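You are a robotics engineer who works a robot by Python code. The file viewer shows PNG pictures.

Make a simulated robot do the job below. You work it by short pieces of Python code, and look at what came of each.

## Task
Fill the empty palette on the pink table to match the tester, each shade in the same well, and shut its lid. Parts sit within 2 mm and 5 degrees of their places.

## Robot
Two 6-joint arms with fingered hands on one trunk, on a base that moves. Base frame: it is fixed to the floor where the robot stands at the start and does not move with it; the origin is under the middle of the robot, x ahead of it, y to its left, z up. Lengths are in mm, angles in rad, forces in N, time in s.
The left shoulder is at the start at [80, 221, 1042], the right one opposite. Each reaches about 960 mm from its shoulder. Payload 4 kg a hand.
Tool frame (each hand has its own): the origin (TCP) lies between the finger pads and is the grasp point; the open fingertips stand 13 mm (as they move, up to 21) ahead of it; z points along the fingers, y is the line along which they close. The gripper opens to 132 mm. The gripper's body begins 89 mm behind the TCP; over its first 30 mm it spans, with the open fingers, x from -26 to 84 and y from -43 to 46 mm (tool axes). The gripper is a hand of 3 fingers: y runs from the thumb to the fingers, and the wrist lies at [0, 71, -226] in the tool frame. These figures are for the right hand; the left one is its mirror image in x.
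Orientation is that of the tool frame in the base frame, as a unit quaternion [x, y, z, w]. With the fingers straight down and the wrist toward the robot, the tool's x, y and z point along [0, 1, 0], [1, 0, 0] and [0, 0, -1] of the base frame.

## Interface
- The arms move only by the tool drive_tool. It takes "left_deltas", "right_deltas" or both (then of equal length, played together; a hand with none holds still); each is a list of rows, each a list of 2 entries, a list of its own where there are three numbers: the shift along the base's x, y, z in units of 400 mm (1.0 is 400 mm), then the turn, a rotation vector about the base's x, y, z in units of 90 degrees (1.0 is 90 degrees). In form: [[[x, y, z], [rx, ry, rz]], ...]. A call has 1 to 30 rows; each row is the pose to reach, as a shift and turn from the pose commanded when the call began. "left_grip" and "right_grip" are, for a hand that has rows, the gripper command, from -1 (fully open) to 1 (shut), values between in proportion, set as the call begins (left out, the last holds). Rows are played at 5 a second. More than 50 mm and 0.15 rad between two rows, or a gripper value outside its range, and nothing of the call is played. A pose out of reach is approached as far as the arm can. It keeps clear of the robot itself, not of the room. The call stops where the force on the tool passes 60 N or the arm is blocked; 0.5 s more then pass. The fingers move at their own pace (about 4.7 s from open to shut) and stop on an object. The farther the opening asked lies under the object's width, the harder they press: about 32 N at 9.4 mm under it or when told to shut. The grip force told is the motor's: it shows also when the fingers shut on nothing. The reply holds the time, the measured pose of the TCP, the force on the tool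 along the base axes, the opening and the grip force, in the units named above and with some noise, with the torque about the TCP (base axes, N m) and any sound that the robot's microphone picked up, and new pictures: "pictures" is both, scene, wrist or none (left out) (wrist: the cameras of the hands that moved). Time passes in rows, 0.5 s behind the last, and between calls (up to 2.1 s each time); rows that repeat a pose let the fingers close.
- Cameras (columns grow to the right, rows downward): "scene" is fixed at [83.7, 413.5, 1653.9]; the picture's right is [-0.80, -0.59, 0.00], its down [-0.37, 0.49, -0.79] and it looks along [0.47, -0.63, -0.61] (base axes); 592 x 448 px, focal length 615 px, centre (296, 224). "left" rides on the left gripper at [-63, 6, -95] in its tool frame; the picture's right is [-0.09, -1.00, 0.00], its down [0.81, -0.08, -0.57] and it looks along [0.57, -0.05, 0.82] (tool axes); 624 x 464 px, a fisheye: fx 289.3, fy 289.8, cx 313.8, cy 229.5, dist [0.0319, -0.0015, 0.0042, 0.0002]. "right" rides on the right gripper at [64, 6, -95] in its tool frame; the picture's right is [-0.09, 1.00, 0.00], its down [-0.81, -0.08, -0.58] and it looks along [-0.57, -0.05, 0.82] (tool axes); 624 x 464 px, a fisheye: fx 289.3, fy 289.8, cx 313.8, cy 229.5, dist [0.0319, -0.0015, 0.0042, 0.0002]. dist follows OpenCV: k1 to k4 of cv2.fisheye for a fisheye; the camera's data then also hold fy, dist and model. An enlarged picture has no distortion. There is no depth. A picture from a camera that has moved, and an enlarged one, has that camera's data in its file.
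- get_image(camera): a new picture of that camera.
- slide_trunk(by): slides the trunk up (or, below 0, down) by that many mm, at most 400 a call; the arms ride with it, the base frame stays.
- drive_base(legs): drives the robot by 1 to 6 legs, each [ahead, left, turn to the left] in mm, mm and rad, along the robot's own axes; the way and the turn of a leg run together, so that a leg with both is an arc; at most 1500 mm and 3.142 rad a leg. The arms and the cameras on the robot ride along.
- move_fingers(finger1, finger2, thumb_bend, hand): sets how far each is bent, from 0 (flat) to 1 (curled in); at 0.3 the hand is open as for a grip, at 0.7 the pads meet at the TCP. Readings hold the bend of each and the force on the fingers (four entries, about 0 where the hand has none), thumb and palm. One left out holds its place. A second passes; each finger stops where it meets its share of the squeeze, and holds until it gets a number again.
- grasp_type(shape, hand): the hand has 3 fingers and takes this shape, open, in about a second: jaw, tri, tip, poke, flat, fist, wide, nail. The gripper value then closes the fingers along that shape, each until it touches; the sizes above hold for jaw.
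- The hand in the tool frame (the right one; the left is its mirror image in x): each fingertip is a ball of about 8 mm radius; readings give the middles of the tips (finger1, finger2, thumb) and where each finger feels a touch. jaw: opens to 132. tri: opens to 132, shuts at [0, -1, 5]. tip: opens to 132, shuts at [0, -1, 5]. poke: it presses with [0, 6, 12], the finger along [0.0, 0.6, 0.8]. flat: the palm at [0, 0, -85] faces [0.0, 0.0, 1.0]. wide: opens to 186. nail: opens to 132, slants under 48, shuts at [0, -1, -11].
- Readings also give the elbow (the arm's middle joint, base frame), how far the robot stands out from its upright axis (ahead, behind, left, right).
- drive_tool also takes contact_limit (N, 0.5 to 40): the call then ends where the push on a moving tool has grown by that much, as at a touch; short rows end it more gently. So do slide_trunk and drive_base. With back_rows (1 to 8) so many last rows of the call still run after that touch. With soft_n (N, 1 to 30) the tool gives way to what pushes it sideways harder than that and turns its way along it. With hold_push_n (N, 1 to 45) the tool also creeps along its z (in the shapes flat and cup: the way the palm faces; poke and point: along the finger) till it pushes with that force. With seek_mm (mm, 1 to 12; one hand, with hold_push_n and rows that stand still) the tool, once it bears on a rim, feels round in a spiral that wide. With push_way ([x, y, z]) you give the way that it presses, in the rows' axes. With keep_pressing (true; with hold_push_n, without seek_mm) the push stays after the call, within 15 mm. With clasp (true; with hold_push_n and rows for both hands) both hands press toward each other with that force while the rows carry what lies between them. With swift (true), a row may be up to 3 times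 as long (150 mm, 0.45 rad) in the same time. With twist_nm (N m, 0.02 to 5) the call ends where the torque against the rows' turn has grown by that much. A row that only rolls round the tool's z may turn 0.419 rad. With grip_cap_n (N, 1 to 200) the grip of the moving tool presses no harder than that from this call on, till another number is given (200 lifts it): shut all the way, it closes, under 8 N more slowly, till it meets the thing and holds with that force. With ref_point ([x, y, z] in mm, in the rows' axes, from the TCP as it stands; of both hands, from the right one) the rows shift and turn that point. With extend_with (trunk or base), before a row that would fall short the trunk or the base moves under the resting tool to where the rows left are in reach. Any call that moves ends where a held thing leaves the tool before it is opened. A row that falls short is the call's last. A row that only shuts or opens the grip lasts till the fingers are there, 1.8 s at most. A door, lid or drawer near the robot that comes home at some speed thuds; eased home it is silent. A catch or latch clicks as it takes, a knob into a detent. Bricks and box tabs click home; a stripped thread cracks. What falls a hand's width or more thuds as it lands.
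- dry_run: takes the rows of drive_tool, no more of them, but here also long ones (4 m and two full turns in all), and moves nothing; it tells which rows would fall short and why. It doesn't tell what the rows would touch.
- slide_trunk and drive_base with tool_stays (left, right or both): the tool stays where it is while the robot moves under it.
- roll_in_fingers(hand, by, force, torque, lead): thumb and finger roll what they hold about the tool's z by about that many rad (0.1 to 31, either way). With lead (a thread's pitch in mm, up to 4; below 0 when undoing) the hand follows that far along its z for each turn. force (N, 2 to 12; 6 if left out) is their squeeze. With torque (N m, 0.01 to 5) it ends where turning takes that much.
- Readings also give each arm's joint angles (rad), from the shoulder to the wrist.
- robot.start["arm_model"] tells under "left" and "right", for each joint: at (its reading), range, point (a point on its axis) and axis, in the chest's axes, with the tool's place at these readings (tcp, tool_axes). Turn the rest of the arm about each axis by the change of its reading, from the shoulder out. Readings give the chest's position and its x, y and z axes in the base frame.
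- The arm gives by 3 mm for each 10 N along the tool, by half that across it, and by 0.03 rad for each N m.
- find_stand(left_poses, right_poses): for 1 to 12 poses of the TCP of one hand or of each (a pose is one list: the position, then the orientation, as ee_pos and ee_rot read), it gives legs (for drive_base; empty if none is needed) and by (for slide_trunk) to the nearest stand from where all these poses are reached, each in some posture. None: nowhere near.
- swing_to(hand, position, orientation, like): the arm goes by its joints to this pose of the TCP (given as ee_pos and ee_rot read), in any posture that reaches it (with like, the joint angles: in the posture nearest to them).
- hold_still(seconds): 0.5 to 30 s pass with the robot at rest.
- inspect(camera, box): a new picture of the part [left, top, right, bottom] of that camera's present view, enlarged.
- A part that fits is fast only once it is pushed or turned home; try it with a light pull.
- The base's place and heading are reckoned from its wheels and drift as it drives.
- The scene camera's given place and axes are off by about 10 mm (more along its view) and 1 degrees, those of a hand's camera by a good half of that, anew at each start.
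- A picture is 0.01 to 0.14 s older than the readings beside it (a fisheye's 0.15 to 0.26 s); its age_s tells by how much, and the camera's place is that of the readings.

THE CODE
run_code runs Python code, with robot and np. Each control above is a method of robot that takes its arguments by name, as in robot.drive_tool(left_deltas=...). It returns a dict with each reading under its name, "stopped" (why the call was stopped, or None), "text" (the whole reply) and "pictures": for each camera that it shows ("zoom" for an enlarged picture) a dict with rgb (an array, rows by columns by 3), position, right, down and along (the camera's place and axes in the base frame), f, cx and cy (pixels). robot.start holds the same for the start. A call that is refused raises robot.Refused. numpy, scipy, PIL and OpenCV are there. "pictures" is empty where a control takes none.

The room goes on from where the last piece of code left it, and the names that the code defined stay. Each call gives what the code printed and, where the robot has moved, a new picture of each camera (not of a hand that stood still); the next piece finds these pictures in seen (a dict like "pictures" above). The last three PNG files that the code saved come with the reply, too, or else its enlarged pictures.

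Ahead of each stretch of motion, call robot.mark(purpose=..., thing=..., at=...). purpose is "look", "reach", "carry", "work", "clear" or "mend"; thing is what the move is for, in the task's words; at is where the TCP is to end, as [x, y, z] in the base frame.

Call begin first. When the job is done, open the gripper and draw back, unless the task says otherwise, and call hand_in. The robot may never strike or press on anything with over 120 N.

Request:
begin()

```text
The code runs in /workdir/runs/start0.
time: 0.0
left_ee_pos: [688.4, 443.1, 481.5]
left_ee_rot: [0.686, 0.684, 0.224, 0.104]
left_contact_force: [0.5, 0.6, -0.4]
left_moment: [0.02, -0.01, 0.01]
left_finger_gap: 131.7
left_gripper_force: 0.1
left_shape: jaw
left_bend: [0.3, 0.3, 0.3]
left_finger forces: [0.0, 0.1, 0.0, 0.0, 0.1, 0.1]
left_fingertips: [[-11.7, 74.2, 5.4], [12.1, 74.1, 5.2], [-0.4, -75.0, 4.0]]
left_joint angles: [0.311, 0.648, 0.0, 0.883, -0.216, -1.702, -0.262]
left_elbow: [324.3, 299.8, 768.9]
right_ee_pos: [231.6, -343.4, 1107.1]
right_ee_rot: [0.707, 0.707, -0.001, -0.001]
right_contact_force: [-0.2, -0.4, -1.3]
right_moment: [-0.02, -0.03, -0.01]
right_finger_gap: 132.1
right_gripper_force: 0.1
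right_shape: jaw
right_bend: [0.3, 0.3, 0.3]
right_finger forces: [0.0, 0.1, 0.0, 0.1, 0.0, 0.1]
right_fingertips: [[12.6, 74.1, 3.9], [-11.3, 73.6, 5.1], [-0.6, -75.1, 4.3]]
right_joint angles: [0.511, 1.393, 0.0, 2.229, 0.354, 2.005, -0.251]
right_elbow: [410.7, -406.3, 1015.6]
trunk travel left (down, up): [-294.0, 546.0]
robot x, y, heading: [-1.2, -0.7, -0.0]
stands out: [769.0, 290.0, 464.0, 480.0]
chest position: [3.2, -0.4, 1042.9]
chest axes: [[1.0, 0.0, -0.0031], [0.0, 1.0, 0.0002], [0.0031, -0.0002, 1.0]]
at 0 s; pictures: scene, right, left
```

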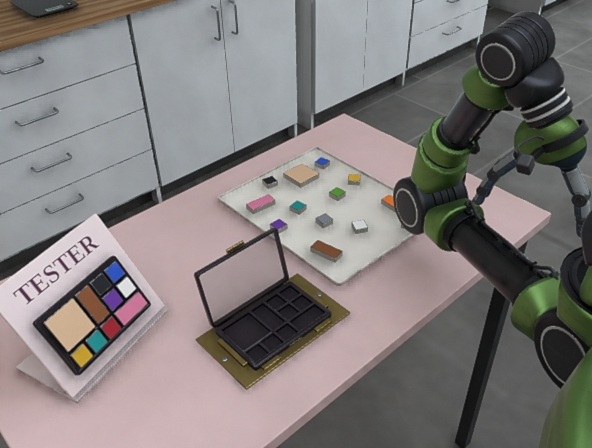

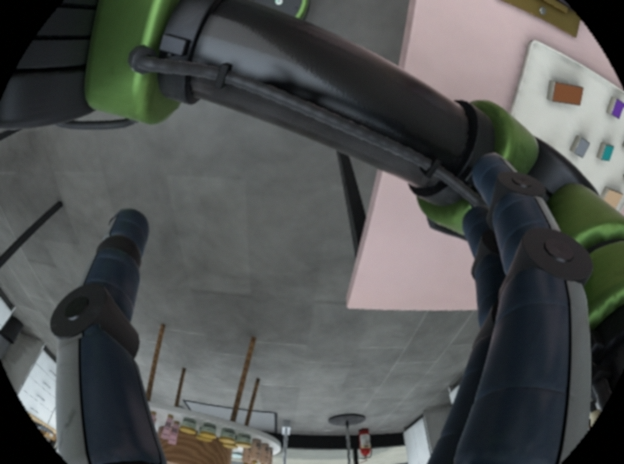

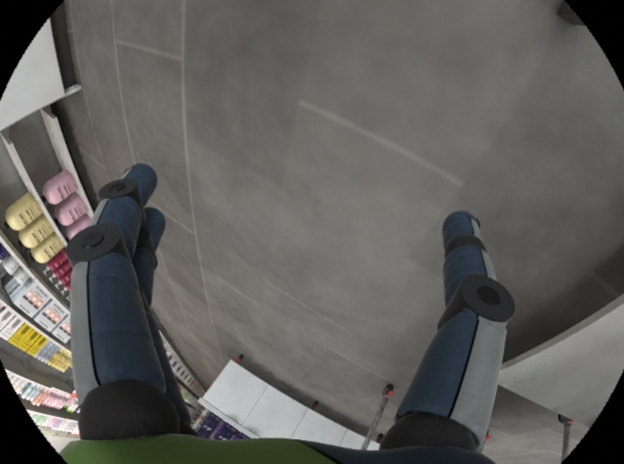

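```python
from PIL import Image
import json
print(robot.start.keys())
print(robot.start['arm_model'])
for k,v in robot.start['pictures'].items():
    print(k,{a:b for a,b in v.items() if a!='rgb'})
Z={}
def zoom(cam,box,name):
    r=robot.inspect(camera=cam,box=box)
    p=r['pictures']['zoom']; Z[name]=p
    Image.fromarray(p['rgb']).save(name+'.png')
    print(name,p['rgb'].shape,{a:b for a,b in p.items() if a!='rgb'})
    return p
zoom('scene',[10,235,180,385],'tester')
zoom('scene',[185,220,365,395],'pal')
zoom('scene',[210,135,425,295],'tray')
```

```text
dict_keys(['stopped', 'text', 'time', 'left_ee_pos', 'left_ee_rot', 'left_contact_force', 'left_moment', 'left_finger_gap', 'left_gripper_force', 'left_shape', 'left_bend', 'left_finger forces', 'left_fingertips', 'left_joint angles', 'left_elbow', 'right_ee_pos', 'right_ee_rot', 'right_contact_force', 'right_moment', 'right_finger_gap', 'right_gripper_force', 'right_shape', 'right_bend', 'right_finger forces', 'right_fingertips', 'right_joint angles', 'right_elbow', 'trunk travel left (down, up)', 'robot x, y, heading', 'stands out', 'chest position', 'chest axes', 'pictures', 'arm_model'])
{'left': {'at': [0.31015, 0.64664, 0.0, 0.88296, -0.2166, -1.70082, -0.26128], 'range': [[-1.8675, 1.8675], [-1.15192, 2.16421], [0.0, 0.0], [0.03491, 2.56563], [-2.86234, 2.86234], [-2.00713, 2.00713], [-3.00197, 3.00197]], 'point': [[76.5, 221.0, 103.9], [76.8, 221.0, 0.3], [141.6, 241.7, -89.3], [321.7, 299.2, -275.3], [424.4, 332.0, -317.4], [645.8, 403.0, -326.3], [630.1, 413.5, -393.7]], 'axis': [[-0.0031, 0.0002, 1.0], [0.3052, -0.9523, 0.0011], [0.0, 0.0, 0.0], [0.3052, -0.9523, 0.0011], [-0.9516, -0.3049, 0.0383], [0.2903, -0.9328, -0.2136], [0.2234, -0.151, 0.963]], 'slides': [False, False, False, False, False, False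, False], 'tcp': [685.5, 442.8, -556.0], 'tool_axes': [[-0.0401, 0.9857, 0.1639], [0.8897, -0.0394, 0.4549], [0.4549, 0.1641, -0.8753]]}, 'right': {'at': [0.51191, 1.39365, 0.0, 2.22896, 0.35413, 2.00556, -0.25203], 'range': [[-1.8675, 1.8675], [-1.15192, 2.16421], [0.0, 0.0], [0.03491, 2.56563], [-2.86234, 2.86234], [-2.00713, 2.00713], [-3.00197, 3.00197]], 'point': [[76.5, -220.6, 104.0], [76.8, -220.6, 0.4], [173.4, -274.9, -19.1], [404.5, -404.7, -27.3], [389.4, -396.4, 87.3], [294.9, -343.6, 293.1], [250.2, -343.7, 239.3]], 'axis': [[0.0031, -0.0002, -1.0], [-0.4898, -0.8718, -0.0013], [0.0, 0.0, 0.0], [-0.4898, -0.8718, -0.0013], [-0.406, 0.2268, 0.8853], [-0.1919, -0.9683, 0.16], [-0.6394, -0.0004, -0.7689]], 'slides': [False, False, False, False, False, False, False], 'tcp': [225.2, -343.8, 67.2], 'tool_axes': [[0.0001, 1.0, -0.0005], [1.0, -0.0001, 0.0044], [0.0044, -0.0005, -1.0]]}}
scene {'position': array([  83.7,  413.5, 1653.9]), 'right': array([-0.8038, -0.5949,  0.    ]), 'down': array([-0.3654,  0.4936, -0.7892]), 'along': array([ 0.4695, -0.6343, -0.6141]), 'f': 615.4, 'cx': 296.0, 'cy': 224.0, 'age_s': 0.051}
right {'position': array([ 237.2, -280.7, 1202.6]), 'right': array([ 0.9957, -0.0927, -0.0019]), 'down': array([-0.0747, -0.8138,  0.5763]), 'along': array([-0.055 , -0.5737, -0.8173]), 'f': 289.3, 'cx': 313.8, 'cy': 229.5, 'fy': 289.8, 'dist': array([ 0.0319, -0.0015,  0.0042,  0.0002]), 'model': 'fisheye', 'age_s': 0.235}
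left {'position': array([653.6, 363.3, 557. ]), 'right': array([-0.8854, -0.052 , -0.4619]), 'down': array([-0.3571,  0.7121,  0.6045]), 'along': array([ 0.2974,  0.7002, -0.6491]), 'f': 289.3, 'cx': 313.8, 'cy': 229.5, 'fy': 289.8, 'dist': array([ 0.0319, -0.0015,  0.0042,  0.0002]), 'model': 'fisheye', 'age_s': 0.228}
tester (448, 592, 3) {'position': array([  83.7,  413.5, 1653.9]), 'right': array([-0.8038, -0.5949,  0.    ]), 'down': array([-0.3654,  0.4936, -0.7892]), 'along': array([ 0.4695, -0.6343, -0.6141]), 'f': 1838.1, 'cx': 884.1, 'cy': -32.9, 'age_s': 0.051}
pal (448, 592, 3) {'position': array([  83.7,  413.5, 1653.9]), 'right': array([-0.8038, -0.5949,  0.    ]), 'down': array([-0.3654,  0.4936, -0.7892]), 'along': array([ 0.4695, -0.6343, -0.6141]), 'f': 1575.5, 'cx': 349.8, 'cy': 10.2, 'age_s': 0.051}
tray (448, 592, 3) {'position': array([  83.7,  413.5, 1653.9]), 'right': array([-0.8038, -0.5949,  0.    ]), 'down': array([-0.3654,  0.4936, -0.7892]), 'along': array([ 0.4695, -0.6343, -0.6141]), 'f': 1694.6, 'cx': 236.8, 'cy': 248.8, 'age_s': 0.051}
at 0 s; pictures: tester.png, pal.png, tray.png
```

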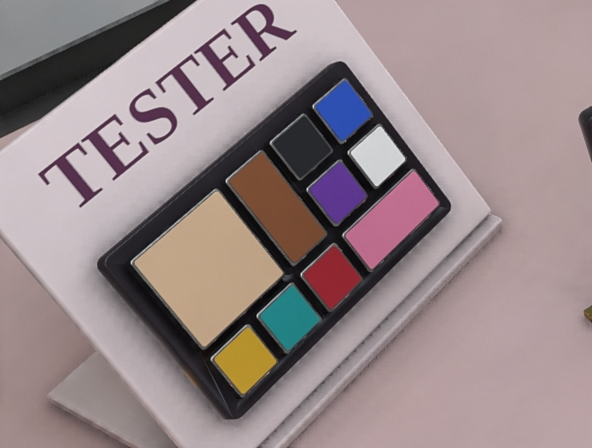

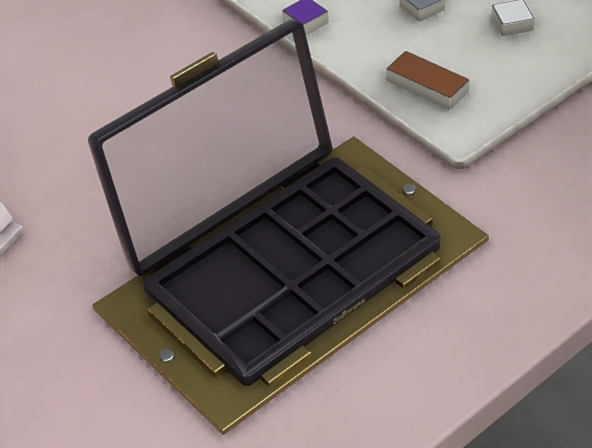

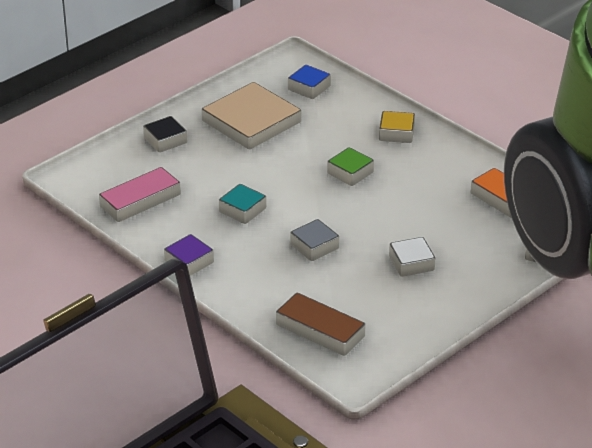

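```python
S0=robot.start['pictures']
zoom('scene',[205,280,305,375],'palL')
zoom('scene',[250,260,350,350],'palR')
zoom('right',[480,0,624,200],'r0')
```

```text
palL (448, 592, 3) {'position': array([  83.7,  413.5, 1653.9]), 'right': array([-0.8038, -0.5949,  0.    ]), 'down': array([-0.3654,  0.4936, -0.7892]), 'along': array([ 0.4695, -0.6343, -0.6141]), 'f': 2902.3, 'cx': 489.3, 'cy': -264.1, 'age_s': 0.051}
palR (448, 592, 3) {'position': array([  83.7,  413.5, 1653.9]), 'right': array([-0.8038, -0.5949,  0.    ]), 'down': array([-0.3654,  0.4936, -0.7892]), 'along': array([ 0.4695, -0.6343, -0.6141]), 'f': 3063.5, 'cx': 276.1, 'cy': -179.2, 'age_s': 0.051}
r0 (624, 624, 3) {'position': array([ 237.2, -280.7, 1202.6]), 'right': array([ 0.9957, -0.0927, -0.0019]), 'down': array([-0.0747, -0.8138,  0.5763]), 'along': array([-0.055 , -0.5737, -0.8173]), 'f': 307.3, 'cx': -35.0, 'cy': 658.7, 'age_s': 0.235}
at 0 s; pictures: palL.png, palR.png, r0.png
```

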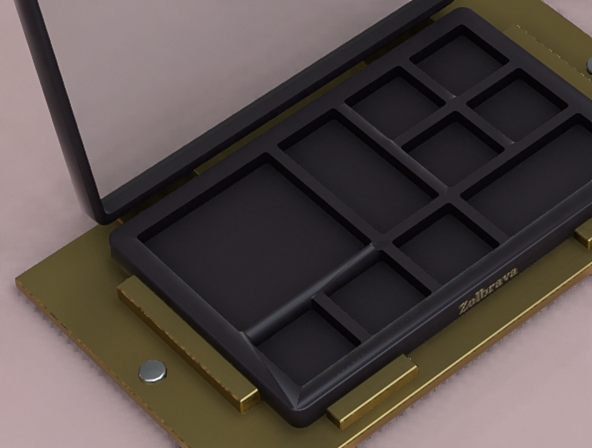

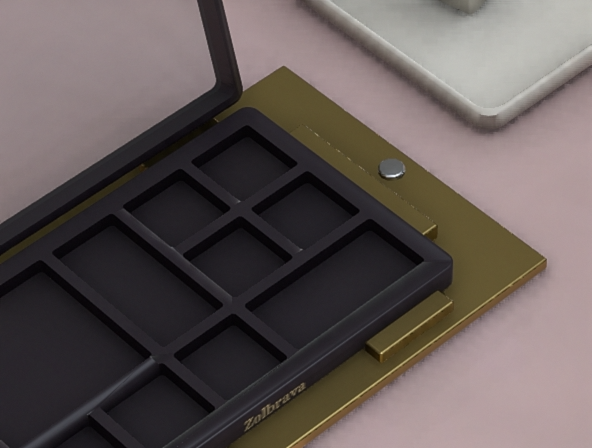

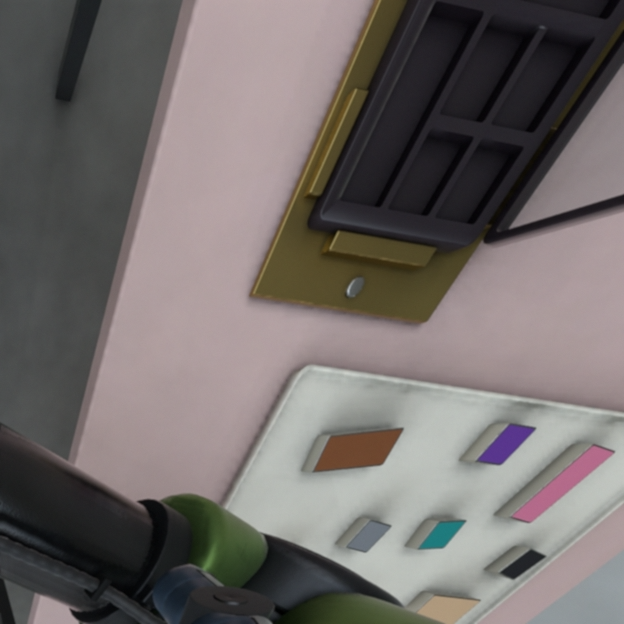

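```python
import cv2
from scipy.spatial.transform import Rotation as Rot
np.set_printoptions(precision=2,suppress=True,linewidth=150)
def ray(p,uv):
    uv=np.asarray(uv,float)
    if p.get('model')=='fisheye':
        K=np.array([[p['f'],0,p['cx']],[0,p['fy'],p['cy']],[0,0,1]])
        n=cv2.fisheye.undistortPoints(uv.reshape(1,1,2),K,np.asarray(p['dist'],float)).ravel()
    else:
        n=np.array([(uv[0]-p['cx'])/p['f'],(uv[1]-p['cy'])/p.get('fy',p['f'])])
    d=p['right']*n[0]+p['down']*n[1]+p['along']
    return np.array(p['position'],float),d/np.linalg.norm(d)
def tri(obs):
    A=np.zeros((3,3));b=np.zeros(3);rs=[ray(p,uv) for p,uv in obs]
    for o,d in rs:
        M=np.eye(3)-np.outer(d,d);A+=M;b+=M@o
    X=np.linalg.solve(A,b)
    return X,[float(np.linalg.norm(np.cross(X-o,d))) for o,d in rs]
def onz(p,uv,z):
    o,d=ray(p,uv);return o+d*(z-o[2])/d[2]
for n,a,ua,ub in [('screw','palR',(391,168),(356,287)),('pfr','palR',(546,262),(251,294)),('pbr','palR',(284,67),(427,321)),
 ('brown','tray',(320,316),(358,450)),('purple','tray',(189,248),(506,444)),('grey','tray',(315,233),(369,535)),('teal','tray',(243,197),(442,534)),('black','tray',(165,127),(523,564)),('pink','tray',(140,188),(563,484))]:
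    print(n,*tri([(Z[a],ua),(Z['r0'],ub)]))
zoom('scene',[290,140,390,215],'trayA')
zoom('scene',[235,165,335,240],'trayB')
zoom('scene',[305,190,405,265],'trayC')
```

```text
screw [ 502.04 -223.42  902.88] [5.831751603095139, 5.8317516030950145]
pfr [ 435.54 -219.65  901.88] [5.270888836878333, 5.270888836878454]
pbr [ 563.8  -244.2   899.91] [6.608026763240523, 6.608026763240692]
brown [ 551.47 -317.09  913.47] [8.162940175524747, 8.162940175524982]
purple [ 670.54 -325.22  909.81] [8.90565662976268, 8.905656629762845]
grey [ 605.06 -388.13  913.18] [9.874469882446528, 9.874469882446558]
teal [ 674.72 -394.87  910.45] [9.951514229136496, 9.951514229136448]
black [ 780.95 -434.65  907.77] [10.540216352606647, 10.540216352606391]
pink [ 745.13 -360.72  909.19] [9.094418430847327, 9.094418430847346]
trayA (448, 592, 3) {'position': array([  83.7,  413.5, 1653.9]), 'right': array([-0.8 , -0.59,  0.  ]), 'down': array([-0.37,  0.49, -0.79]), 'along': array([ 0.47, -0.63, -0.61]), 'f': 3643.4, 'cx': 35.5, 'cy': 499.3, 'age_s': 0.051}
trayB (448, 592, 3) {'position': array([  83.7,  413.5, 1653.9]), 'right': array([-0.8 , -0.59,  0.  ]), 'down': array([-0.37,  0.49, -0.79]), 'along': array([ 0.47, -0.63, -0.61]), 'f': 3643.4, 'cx': 361.1, 'cy': 351.3, 'age_s': 0.051}
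trayC (448, 592, 3) {'position': array([  83.7,  413.5, 1653.9]), 'right': array([-0.8 , -0.59,  0.  ]), 'down': array([-0.37,  0.49, -0.79]), 'along': array([ 0.47, -0.63, -0.61]), 'f': 3643.4, 'cx': -53.3, 'cy': 203.3, 'age_s': 0.051}
at 0 s; pictures: trayA.png, trayB.png, trayC.png
```

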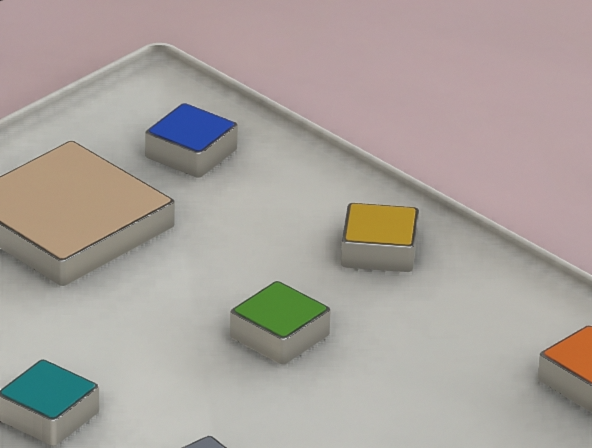

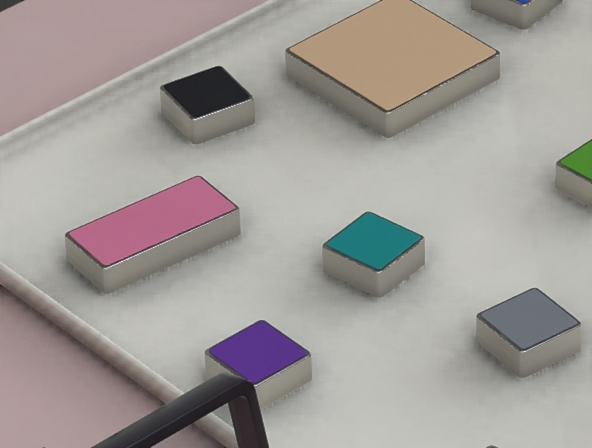

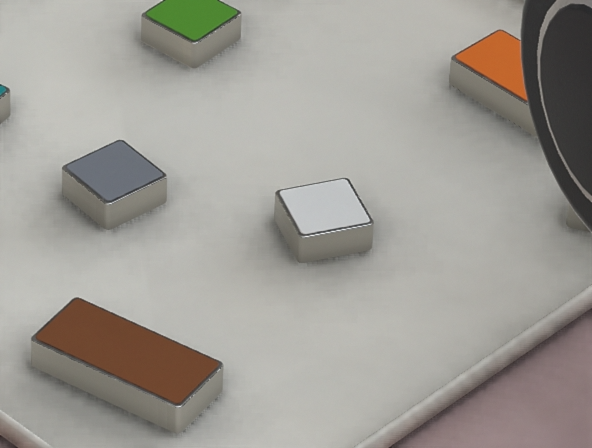

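```python
def quad(p,uvs,z):
    P=np.array([onz(p,uv,z) for uv in uvs]);
    e=np.roll(P,-1,0)-P
    return P.mean(0),np.linalg.norm(e,axis=1),np.degrees(np.arctan2(e[:,1],e[:,0]))
z=910
print('teal',*quad(Z['trayB'],[(323,247),(369,211),(425,236),(379,272)],z))
print('pink',*quad(Z['trayB'],[(65,237),(200,175),(240,207),(104,268)],z))
print('beige',*quad(Z['trayB'],[(285,53),(397,-6),(501,53),(388,112)],z))
print('brown',*quad(Z['trayC'],[(30,338),(77,297),(224,362),(179,406)],z))
print('white',*quad(Z['trayC'],[(274,190),(349,177),(374,222),(301,236)],z))
print('yellow',*quad(Z['trayA'],[(348,202),(419,205),(416,246),(341,242)],z))
print('blue',*quad(Z['trayA'],[(145,133),(184,103),(238,124),(198,153)],z))
# pan height
a=onz(Z['trayB'],(388,112),z)
for h in (8,10,12): print(h,a,onz(Z['trayB'],(388,138),z-h))
print('bigwell',*quad(Z['palL'],[(140,240),(269,151),(371,241),(244,334)],z))
print('brownwell',*quad(Z['palL'],[(276,146),(333,106),(440,192),(381,234)],z))
print('bluewell',*quad(Z['palR'],[(191,161),(247,123),(298,164),(241,203)],z))
print('pinkwell',*quad(Z['palR'],[(243,305),(369,218),(424,263),(297,352)],z))
print('tray',[onz(Z['tray'],uv,900) for uv in [(22,178),(296,36),(358,414)]])
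print('table',[onz(S0['scene'],uv,895) for uv in [(344,114),(551,214),(275,447),(0,283)]])
print('tester',[onz(S0['scene'],uv,895) for uv in [(167,311),(77,402),(17,368)]])
zoom('scene',[185,220,300,305],'lid')
zoom('scene',[60,290,160,375],'tester2')
zoom('scene',[440,100,592,260],'hand0')
```

```text
teal [ 685.7  -407.32  910.  ] [26.58 24.41 26.34 24.09] [-90.27 179.06  89.03  -0.36]
pink [ 754.63 -370.99  910.  ] [58.81 24.39 58.04 23.14] [-104.13  163.55   74.65  -14.64]
beige [ 750.62 -507.32  910.  ] [58.54 56.01 57.46 54.48] [-99.25 169.69  79.23  -9.19]
brown [ 561.67 -327.96  910.  ] [25.71 55.67 25.98 56.21] [ -90.56 -178.9    90.63    0.81]
white [ 550.69 -428.32  910.  ] [26.65 25.19 25.78 25.74] [-127.96  140.59   53.29  -37.43]
yellow [ 648.53 -563.47  910.  ] [26.28 27.4  27.34 26.96] [-147.91  119.48   31.02  -62.8 ]
blue [ 742.11 -576.17  910.  ] [26.7  25.3  26.13 24.29] [-89.21 179.49  88.6    0.84]
8 [ 728.77 -474.41  910.  ] [ 725.79 -470.39  902.  ]
10 [ 728.77 -474.41  910.  ] [ 727.5  -472.75  900.  ]
12 [ 728.77 -474.41  910.  ] [ 729.2 -475.1  898. ]
bigwell [549.74 -82.44 910.  ] [58.89 56.36 57.58 56.28] [-98.32 167.98  81.68 -10.69]
brownwell [ 542.88 -128.9   910.  ] [27.62 57.11 27.84 56.46] [-97.8  169.49  80.84 -10.76]
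bluewell [ 546.82 -193.67  910.  ] [27.04 27.12 27.19 26.87] [-98.84 167.47  80.59 -12.88]
pinkwell [ 488.55 -165.7   910.  ] [58.2  27.52 58.09 27.1 ] [-100.2   166.93   79.38  -12.88]
tray [array([ 844.77, -338.31,  900.  ]), array([ 797.06, -636.21,  900.  ]), array([ 494.33, -272.42,  900.  ])]
table [array([ 841.13, -820.11,  895.  ]), array([ 263.39, -708.33,  895.  ]), array([391.04,  46.62, 895.  ]), array([987.09,  82.51, 895.  ])]
tester [array([696.88, -46.46, 895.  ]), array([669.16, 161.4 , 895.  ]), array([794.76, 176.84, 895.  ])]
lid (448, 592, 3) {'position': array([  83.7,  413.5, 1653.9]), 'right': array([-0.8 , -0.59,  0.  ]), 'down': array([-0.37,  0.49, -0.79]), 'along': array([ 0.47, -0.63, -0.61]), 'f': 3168.2, 'cx': 571.4, 'cy': 25.8, 'age_s': 0.051}
tester2 (448, 592, 3) {'position': array([  83.7,  413.5, 1653.9]), 'right': array([-0.8 , -0.59,  0.  ]), 'down': array([-0.37,  0.49, -0.79]), 'along': array([ 0.47, -0.63, -0.61]), 'f': 3243.7, 'cx': 1276.3, 'cy': -347.9, 'age_s': 0.051}
hand0 (448, 592, 3) {'position': array([  83.7,  413.5, 1653.9]), 'right': array([-0.8 , -0.59,  0.  ]), 'down': array([-0.37,  0.49, -0.79]), 'along': array([ 0.47, -0.63, -0.61]), 'f': 1723.2, 'cx': -236.8, 'cy': 347.2, 'age_s': 0.051}
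at 0 s; pictures: lid.png, tester2.png, hand0.png
```

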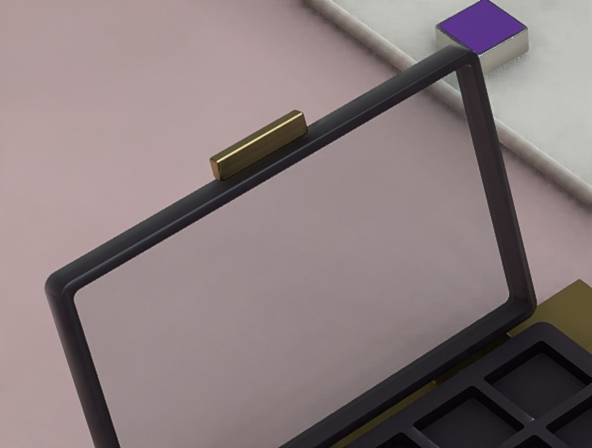

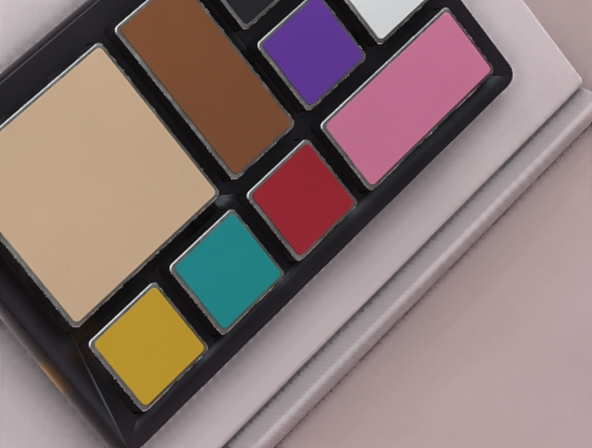

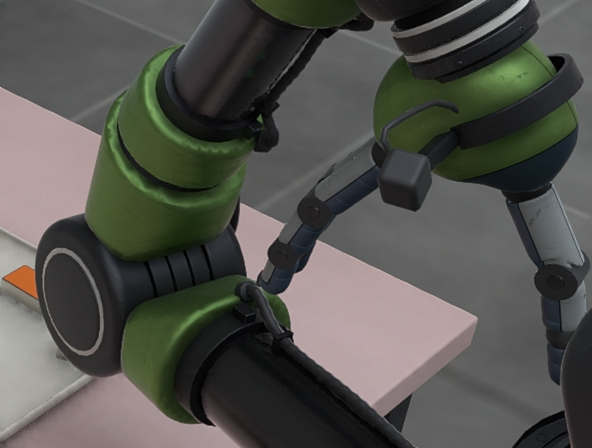

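```python
def gam(p,name,g=0.5,s=1):
    im=((p['rgb']/255.)**g*255).astype(np.uint8)
    if s!=1: im=cv2.resize(im,None,fx=s,fy=s,interpolation=cv2.INTER_CUBIC)
    Image.fromarray(im).save(name+'.png')
gam(Z['palR'],'palRg',0.5,2)
gam(Z['palL'],'palLg',0.5,2)
zoom('scene',[0,348,130,448],'corner')
M=robot.start['arm_model']['right']
chest=np.array(robot.start['chest position']);cax=np.array(robot.start['chest axes'])
def fk(q):
    R=np.eye(3);t=np.zeros(3);pts=[]
    for i in range(7):
        p=np.array(M['point'][i]);a=np.array(M['axis'][i])
        pts.append(R@p+t)
        if np.linalg.norm(a)<.5: continue
        Ri=Rot.from_rotvec(a/np.linalg.norm(a)*(q[i]-M['at'][i])).as_matrix()
        t=t+R@(p-Ri@p);R=R@Ri
    return R@np.array(M['tcp'])+t, R@np.array(M['tool_axes']).T, np.array(pts)
R0=np.array([[0,1,0],[1,0,0],[0,0,-1.]]).T
def Ryaw(d): return Rot.from_euler('z',d,degrees=True).as_matrix()@R0
from scipy.optimize import least_squares
idx=[0,1,3,4,5,6]
def ik(P,Rt,q0,dz=0):
    def f(x):
        q=np.zeros(7);q[idx]=x
        p,R,_=fk(q)
        return np.r_[p+chest+[0,0,dz]-P,300*Rot.from_matrix(R@Rt.T).as_rotvec()]
    s=least_squares(f,np.array(q0)[idx])
    q=np.zeros(7);q[idx]=s.x
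    return q,s.cost
for dz in (0,150,300):
  for P in ([520,-130,915],[560,-330,910],[740,-570,910]):
    q=M['at']
    for yaw in (-10,35,80,110):
        q,c=ik(np.array(P,float),Ryaw(yaw),q,dz)
        print(dz,P,yaw,q,round(c,1),'elbow',fk(q)[2][3]+chest+[0,0,dz])
```

```text
corner (448, 592, 3) {'position': array([  83.7,  413.5, 1653.9]), 'right': array([-0.8 , -0.59,  0.  ]), 'down': array([-0.37,  0.49, -0.79]), 'along': array([ 0.47, -0.63, -0.61]), 'f': 2757.1, 'cx': 1326.1, 'cy': -555.5, 'age_s': 0.051}
0 [520, -130, 915] -10 [-0.15  0.94  0.    1.72 -0.82  2.86 -0.55] 0.0 elbow [ 401.92 -171.48  853.69]
0 [520, -130, 915] 35 [-0.26  0.94  0.    1.73  0.87  2.85  0.57] 0.0 elbow [ 394.77 -138.06  853.36]
0 [520, -130, 915] 80 [-0.34  0.89  0.    1.86  1.56  2.55  0.63] 0.0 elbow [ 377.94 -115.49  838.02]
0 [520, -130, 915] 110 [-0.36  0.85  0.    1.99  1.9   2.4   0.45] 0.0 elbow [ 367.48 -112.5   825.08]
0 [560, -330, 910] -10 [0.22 1.01 0.   1.53 0.29 3.04 0.25] 0.0 elbow [ 409.59 -293.61  875.55]
0 [560, -330, 910] 35 [0.13 0.97 0.   1.62 1.56 2.69 0.95] 0.0 elbow [ 408.7  -262.74  863.7 ]
0 [560, -330, 910] 80 [0.08 0.9  0.   1.81 1.96 2.38 0.64] 0.0 elbow [ 396.44 -246.26  840.14]
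0 [560, -330, 910] 110 [0.09 0.85 0.   1.95 2.3  2.25 0.4 ] 0.0 elbow [ 386.52 -249.58  825.87]
0 [740, -570, 910] -10 [ 0.46  1.6   0.    0.21 -0.26  3.97 -0.41] 3113.6 elbow [ 415.22 -386.4  1091.45]
0 [740, -570, 910] 35 [ 0.4   1.59  0.    0.21 -0.66  4.28 -1.24] 1359.5 elbow [ 423.87 -368.   1090.09]
0 [740, -570, 910] 80 [ 0.39  1.59  0.    0.21 -0.68  4.69 -1.88] 50.4 elbow [ 425.26 -364.48 1090.8 ]
0 [740, -570, 910] 110 [ 0.42  1.82  0.   -0.25 -0.54  5.17 -2.21] 0.0 elbow [ 403.17 -364.76 1173.45]
150 [520, -130, 915] -10 [-0.15  0.64  0.    1.75 -1.92  2.92 -1.67] 0.0 elbow [ 332.14 -182.28  915.87]
150 [520, -130, 915] 35 [-0.26  0.64  0.    1.75 -1.23  3.38 -1.5 ] 0.0 elbow [ 326.32 -156.23  915.51]
150 [520, -130, 915] 80 [-0.34  0.57  0.    1.89 -1.17  3.79 -2.02] 0.0 elbow [ 301.68 -142.68  898.74]
150 [520, -130, 915] 110 [-0.36  0.5   0.    2.02 -0.97  4.03 -2.3 ] 0.0 elbow [ 281.49 -145.16  883.96]
150 [560, -330, 910] -10 [0.22 0.73 0.   1.55 2.97 2.98 2.94] 0.0 elbow [ 352.91 -281.12  940.41]
150 [560, -330, 910] 35 [0.13 0.69 0.   1.64 2.06 2.63 1.51] 0.0 elbow [ 345.63 -254.74  928.07]
150 [560, -330, 910] 80 [0.08 0.59 0.   1.83 2.19 2.24 0.98] 0.0 elbow [ 319.53 -240.13  902.95]
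150 [560, -330, 910] 110 [0.09 0.52 0.   1.97 2.44 2.03 0.66] 0.0 elbow [ 298.8  -241.41  887.11]
150 [740, -570, 910] -10 [ 0.46  1.4   0.    0.21 -0.22  4.16 -0.35] 2820.5 elbow [ 417.16 -387.71 1169.16]
150 [740, -570, 910] 35 [ 0.41  1.39  0.    0.21 -0.61  4.43 -1.11] 1204.2 elbow [ 425.4  -369.31 1165.94]
150 [740, -570, 910] 80 [ 0.39  1.39  0.    0.21 -0.68  4.84 -1.75] 26.6 elbow [ 426.88 -365.28 1163.25]
150 [740, -570, 910] 110 [ 0.42  1.63  0.   -0.29 -0.63  5.37 -2.05] 0.0 elbow [ 420.04 -372.28 1252.73]
300 [520, -130, 915] -10 [-0.15  0.44  0.    1.6   0.47  3.62  0.68] 0.0 elbow [ 271.2  -191.65 1019.84]
300 [520, -130, 915] 35 [-0.26  0.43  0.    1.6  -0.49  3.63 -0.72] 0.0 elbow [ 266.55 -172.   1019.51]
300 [520, -130, 915] 80 [-0.34  0.35  0.    1.74 -0.83  4.   -1.56] 0.0 elbow [ 234.73 -166.45 1004.  ]
300 [520, -130, 915] 110 [-0.36  0.26  0.    1.87 -0.78  4.29 -1.94] 0.0 elbow [ 205.98 -173.76  991.25]
300 [560, -330, 910] -10 [ 0.22  0.56  0.    1.39 -0.06  3.64 -0.08] 0.0 elbow [ 305.38 -270.64 1045.33]
300 [560, -330, 910] 35 [ 0.13  0.5   0.    1.48 -0.7   3.87 -1.17] 0.0 elbow [ 292.08 -247.98 1032.91]
300 [560, -330, 910] 80 [ 0.08  0.38  0.    1.68 -0.78  4.29 -1.83] 0.0 elbow [ 253.29 -234.9  1008.9 ]
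300 [560, -330, 910] 110 [ 0.09  0.29  0.    1.81 -0.63  4.56 -2.23] 0.0 elbow [ 223.08 -234.39  994.88]
300 [740, -570, 910] -10 [ 0.46  1.21  0.    0.21 -0.2   4.38 -0.3 ] 4395.4 elbow [ 406.97 -383.01 1249.02]
300 [740, -570, 910] 35 [ 0.41  1.2   0.    0.21 -0.58  4.63 -0.99] 2386.6 elbow [ 413.78 -365.16 1244.03]
300 [740, -570, 910] 80 [ 0.4   1.18  0.    0.21 -0.72  5.04 -1.6 ] 420.4 elbow [ 413.79 -360.56 1237.69]
300 [740, -570, 910] 110 [ 0.42  1.18  0.    0.21 -0.6   5.33 -2.09] 8.7 elbow [ 409.83 -367.76 1235.04]
at 0 s; pictures: palRg.png, palLg.png, corner.png
```

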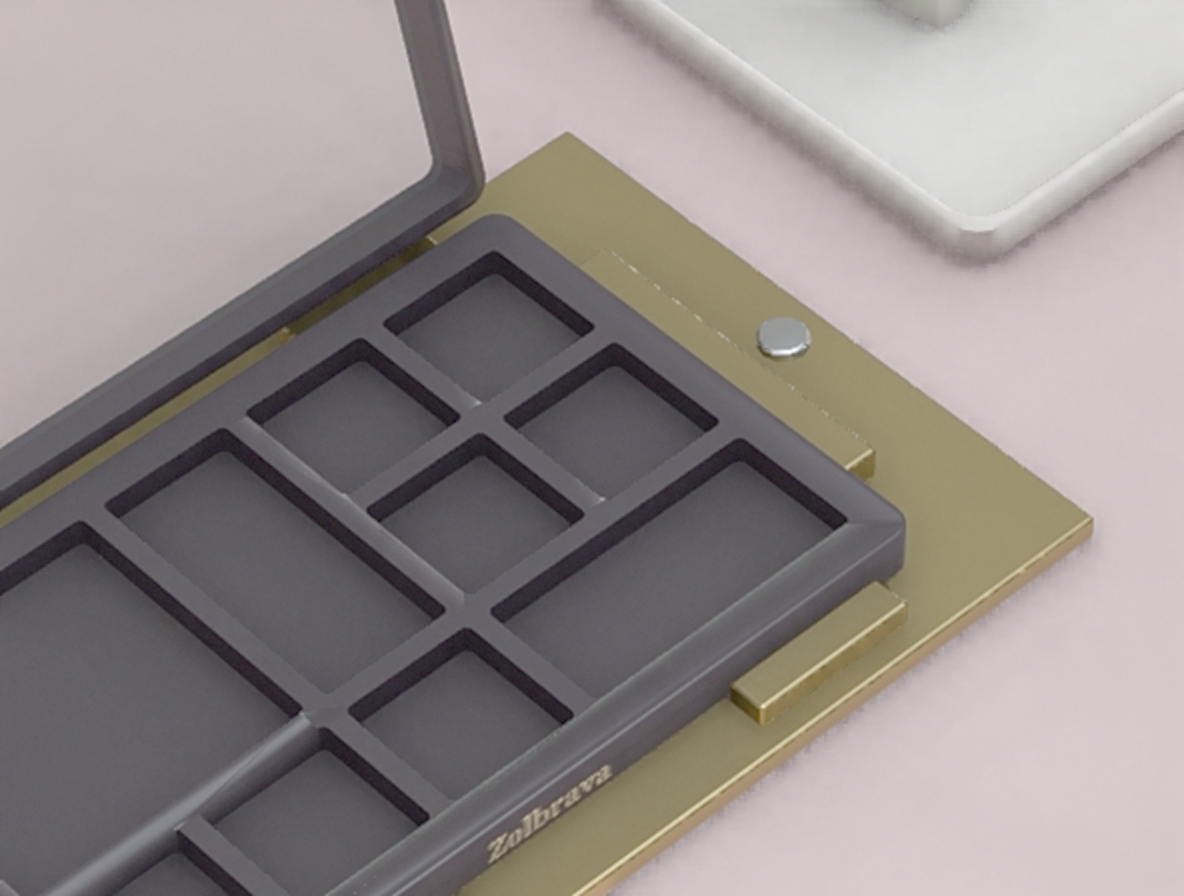

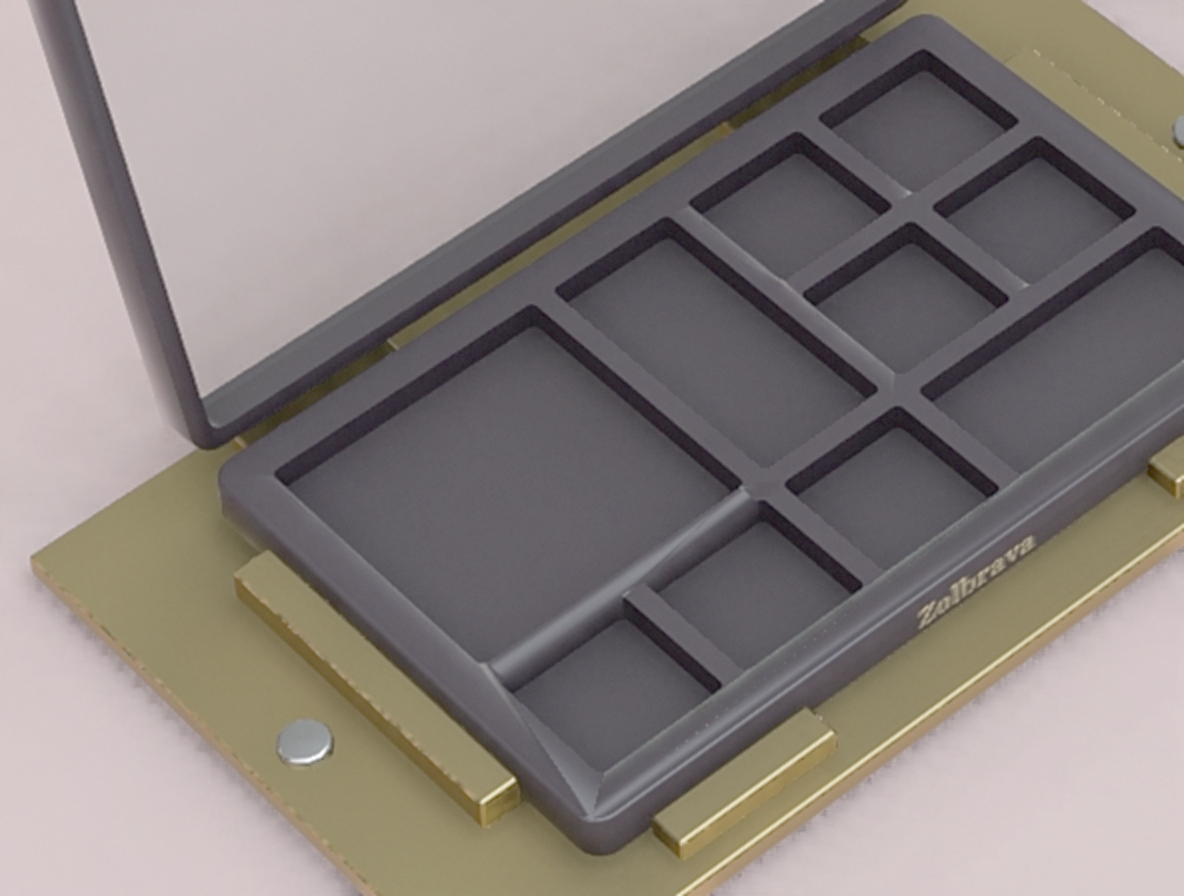

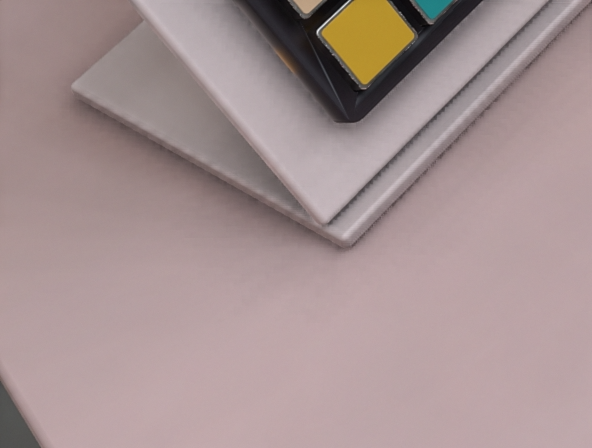

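```python
print('table left edge',onz(Z['corner'],(0,370),895),onz(Z['corner'],(48,447),895))
lo=np.array([M['range'][i][0] for i in idx]);hi=np.array([M['range'][i][1] for i in idx])
def ik(P,Rt,q0,off=(0,0,0)):
    def f(x):
        q=np.zeros(7);q[idx]=x
        p,R,_=fk(q)
        return np.r_[p+chest+off-P,300*Rot.from_matrix(R@Rt.T).as_rotvec()]
    s=least_squares(f,np.clip(np.array(q0)[idx],lo+1e-4,hi-1e-4),bounds=(lo,hi))
    q=np.zeros(7);q[idx]=s.x
    return q,s.cost
for dz in (300,400,500):
  for P,yaws in (([550,-82,920],(80,170)),([500,-70,920],(80,170)),([545,-193,920],(80,170)),([560,-330,910],(90,180)),([550,-430,910],(52,142)),([742,-576,910],(90,180)),([790,-445,910],(65,155)),([648,-563,910],(120,))):
    for yaw in yaws:
        q,c=ik(np.array(P,float),Ryaw(yaw),[0,.6,0,1,2.3,1.5,0.5],np.array([0,0,dz]))
        q2,c2=ik(np.array(P,float),Ryaw(yaw),[0,.6,0,1,-0.7,-1.5,-1.5],np.array([0,0,dz]))
        print(dz,P,yaw,q,round(c,1),'|',q2,round(c2,1))
zoom('right',[90,190,170,270],'thumb')
zoom('left',[425,195,505,275],'thumbL')
zoom('left',[100,155,180,255],'fingL')
```

```text
table left edge [716.93 255.96 895.  ] [681.06 262.7  895.  ]
300 [550, -82, 920] 80 [-0.37  0.39  0.    1.55  2.41  2.01  1.72] 3514.9 | [-0.37  0.39  0.    1.55 -0.73 -2.01 -1.42] 3503.7
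300 [550, -82, 920] 170 [-0.36  0.23  0.    1.93  2.81  1.54  0.44] 0.0 | [-0.36  0.23  0.    1.93 -0.33 -1.54 -2.7 ] 0.0
300 [500, -70, 920] 80 [-0.42  0.23  0.    1.76  2.42  2.01  1.74] 5426.1 | [-0.42  0.23  0.    1.76 -0.72 -2.01 -1.4 ] 5411.8
300 [500, -70, 920] 170 [-0.44  0.13  0.    2.06  2.76  1.59  0.49] 0.0 | [-0.44  0.13  0.    2.06 -0.38 -1.59 -2.66] 0.0
300 [545, -193, 920] 80 [-0.17  0.3   0.    1.73  2.36  2.01  1.5 ] 1515.4 | [-0.17  0.3   0.    1.73 -0.78 -2.01 -1.64] 1507.8
300 [545, -193, 920] 170 [-0.16  0.15  0.    2.03  2.86  1.51  0.27] 233.5 | [-0.1   0.15  0.    2.03 -0.18 -1.51 -2.92] 0.0
300 [560, -330, 910] 90 [0.08 0.35 0.   1.73 2.4  1.9  1.18] 0.0 | [ 0.08  0.35  0.    1.73 -0.74 -1.9  -1.97] 0.0
300 [560, -330, 910] 180 [ 0.03  0.17  0.    1.94  2.86  1.41 -0.01] 4424.0 | [ 0.11  0.18  0.    1.94 -0.09 -1.41 -3.  ] 4283.9
300 [550, -430, 910] 52 [0.31 0.46 0.   1.49 2.38 2.01 1.57] 635.3 | [ 0.31  0.46  0.    1.49 -0.76 -2.01 -1.57] 630.6
300 [550, -430, 910] 142 [0.33 0.26 0.   1.85 2.86 1.44 0.29] 218.4 | [ 0.38  0.26  0.    1.85 -0.18 -1.44 -2.9 ] 0.0
300 [742, -576, 910] 90 [0.41 1.18 0.   0.21 2.44 1.13 1.39] 273.1 | [ 0.41  1.18  0.    0.21 -0.7  -1.13 -1.76] 271.9
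300 [742, -576, 910] 180 [ 0.38  1.22  0.    0.03  2.86  0.56 -0.08] 7332.7 | [ 0.37  1.21  0.    0.03 -0.34 -0.51 -3.  ] 9489.7
300 [790, -445, 910] 65 [0.22 1.19 0.   0.21 2.47 1.49 1.88] 1291.8 | [ 0.22  1.19  0.    0.21 -0.68 -1.49 -1.26] 1288.9
300 [790, -445, 910] 155 [0.27 1.25 0.   0.03 2.86 0.63 0.35] 194.6 | [ 0.29  0.97  0.    0.62 -0.12 -0.91 -2.96] 0.0
300 [648, -563, 910] 120 [0.49 0.67 0.   1.19 2.77 1.26 0.56] 0.0 | [ 0.49  0.67  0.    1.19 -0.37 -1.26 -2.58] 0.0
400 [550, -82, 920] 80 [-0.4   0.39  0.    1.34  2.49  2.01  1.91] 320.1 | [-0.4   0.39  0.    1.34 -0.65 -2.01 -1.23] 316.9
400 [550, -82, 920] 170 [-0.36  0.14  0.    1.74  2.79  1.27  0.53] 0.0 | [-0.36  0.14  0.    1.74 -0.35 -1.27 -2.61] 0.0
400 [500, -70, 920] 80 [-0.44  0.25  0.    1.52  2.5   2.01  1.93] 1106.4 | [-0.44  0.25  0.    1.52 -0.64 -2.01 -1.21] 1100.0
400 [500, -70, 920] 170 [-0.44  0.03  0.    1.87  2.75  1.32  0.6 ] 0.0 | [-0.44  0.03  0.    1.87 -0.39 -1.32 -2.55] 0.0
400 [545, -193, 920] 80 [-0.2   0.3   0.    1.53  2.42  2.01  1.69] 0.0 | [-0.2   0.3   0.    1.53 -0.72 -2.01 -1.45] 0.0
400 [545, -193, 920] 170 [-0.15  0.06  0.    1.83  2.86  1.23  0.34] 166.2 | [-0.1   0.06  0.    1.84 -0.19 -1.22 -2.86] 0.0
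400 [560, -330, 910] 90 [0.08 0.28 0.   1.53 2.44 1.7  1.36] 0.0 | [ 0.08  0.28  0.    1.52 -0.7  -1.7  -1.78] 0.0
400 [560, -330, 910] 180 [0.04 0.09 0.   1.73 2.86 1.11 0.06] 3958.7 | [ 0.09  0.09  0.    1.74 -0.15 -1.11 -3.  ] 3555.2
400 [550, -430, 910] 52 [0.29 0.43 0.   1.3  2.45 1.93 1.76] 0.0 | [ 0.29  0.43  0.    1.3  -0.69 -1.93 -1.38] 0.0
400 [550, -430, 910] 142 [0.34 0.18 0.   1.65 2.86 1.17 0.35] 136.7 | [ 0.38  0.18  0.    1.65 -0.2  -1.17 -2.85] 0.0
400 [742, -576, 910] 90 [0.41 1.05 0.   0.21 2.39 0.99 1.51] 1348.3 | [ 0.41  1.05  0.    0.21 -0.76 -0.99 -1.64] 1346.0
400 [742, -576, 910] 180 [ 0.39  1.09  0.    0.03  2.86  0.36 -0.06] 6452.1 | [ 0.38  1.07  0.    0.03 -0.39 -0.3  -3.  ] 7827.2
400 [790, -445, 910] 65 [0.22 1.07 0.   0.21 2.46 1.35 1.98] 3017.3 | [ 0.22  1.07  0.    0.21 -0.69 -1.35 -1.16] 3013.0
400 [790, -445, 910] 155 [0.28 1.08 0.   0.11 2.86 0.48 0.37] 210.8 | [ 0.29  1.03  0.    0.21 -0.18 -0.53 -2.88] 154.7
400 [648, -563, 910] 120 [0.49 0.66 0.   0.92 2.72 1.   0.68] 0.0 | [ 0.49  0.66  0.    0.92 -0.42 -1.   -2.46] 0.0
500 [550, -82, 920] 80 [-0.41  0.42  0.    1.05  2.55  1.85  2.1 ] 0.0 | [-0.41  0.42  0.    1.05 -0.59 -1.85 -1.04] 0.0
500 [550, -82, 920] 170 [-0.36  0.12  0.    1.47  2.74  1.01  0.65] 0.0 | [-0.36  0.12  0.    1.46 -0.4  -1.01 -2.49] 0.0
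500 [500, -70, 920] 80 [-0.47  0.29  0.    1.24  2.56  1.94  2.12] 0.0 | [-0.47  0.29  0.    1.24 -0.58 -1.94 -1.02] 0.0
500 [500, -70, 920] 170 [-0.44  0.01  0.    1.6   2.7   1.06  0.72] 0.0 | [-0.44  0.01  0.    1.6  -0.44 -1.06 -2.42] 0.0
500 [545, -193, 920] 80 [-0.2   0.3   0.    1.23  2.49  1.78  1.89] 0.0 | [-0.2   0.3   0.    1.23 -0.66 -1.78 -1.25] 0.0
500 [545, -193, 920] 170 [-0.13  0.04  0.    1.56  2.86  0.94  0.4 ] 53.9 | [-0.1   0.04  0.    1.57 -0.22 -0.94 -2.8 ] 0.0
500 [560, -330, 910] 90 [0.08 0.28 0.   1.22 2.44 1.47 1.55] 0.0 | [ 0.08  0.28  0.    1.22 -0.7  -1.47 -1.59] 0.0
500 [560, -330, 910] 180 [0.07 0.09 0.   1.43 2.86 0.8  0.11] 3144.8 | [ 0.09  0.09  0.    1.44 -0.19 -0.82 -3.  ] 2741.1
500 [550, -430, 910] 52 [0.29 0.47 0.   0.94 2.49 1.68 1.96] 0.0 | [ 0.29  0.47  0.    0.94 -0.65 -1.68 -1.18] 0.0
500 [550, -430, 910] 142 [0.36 0.18 0.   1.36 2.86 0.88 0.41] 28.1 | [ 0.38  0.18  0.    1.37 -0.23 -0.88 -2.77] 0.0
500 [742, -576, 910] 90 [0.42 0.93 0.   0.21 2.31 0.85 1.64] 4189.4 | [ 0.42  0.93  0.    0.21 -0.83 -0.85 -1.5 ] 4185.7
500 [742, -576, 910] 180 [ 0.4   0.96  0.    0.03  2.86  0.18 -0.05] 7372.6 | [ 0.54  0.91  0.    0.21 -2.45  0.5  -1.05] 2530.6
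500 [790, -445, 910] 65 [0.22 0.95 0.   0.21 2.43 1.2  2.07] 6583.2 | [ 0.22  0.95  0.    0.21 -0.71 -1.2  -1.07] 6577.1
500 [790, -445, 910] 155 [0.29 0.91 0.   0.21 2.86 0.35 0.37] 1815.7 | [ 0.29  0.9   0.    0.21 -0.25 -0.35 -2.8 ] 1813.6
500 [648, -563, 910] 120 [0.49 0.87 0.   0.21 2.45 0.57 1.05] 14.9 | [ 0.49  0.87  0.    0.21 -0.69 -0.57 -2.09] 14.8
thumb (624, 624, 3) {'position': array([ 237.2, -280.7, 1202.6]), 'right': array([ 1.  , -0.09, -0.  ]), 'down': array([-0.07, -0.81,  0.58]), 'along': array([-0.06, -0.57, -0.82]), 'f': 1489.0, 'cx': 1424.1, 'cy': 308.5, 'age_s': 0.235}
thumbL (624, 624, 3) {'position': array([653.6, 363.3, 557. ]), 'right': array([-0.89, -0.05, -0.46]), 'down': array([-0.36,  0.71,  0.6 ]), 'along': array([ 0.3 ,  0.7 , -0.65]), 'f': 1697.1, 'cx': -683.3, 'cy': 273.5, 'age_s': 0.228}
fingL (624, 624, 3) {'position': array([653.6, 363.3, 557. ]), 'right': array([-0.89, -0.05, -0.46]), 'down': array([-0.36,  0.71,  0.6 ]), 'along': array([ 0.3 ,  0.7 , -0.65]), 'f': 1473.3, 'cx': 1348.5, 'cy': 467.2, 'age_s': 0.228}
at 0 s; pictures: thumb.png, thumbL.png, fingL.png
```

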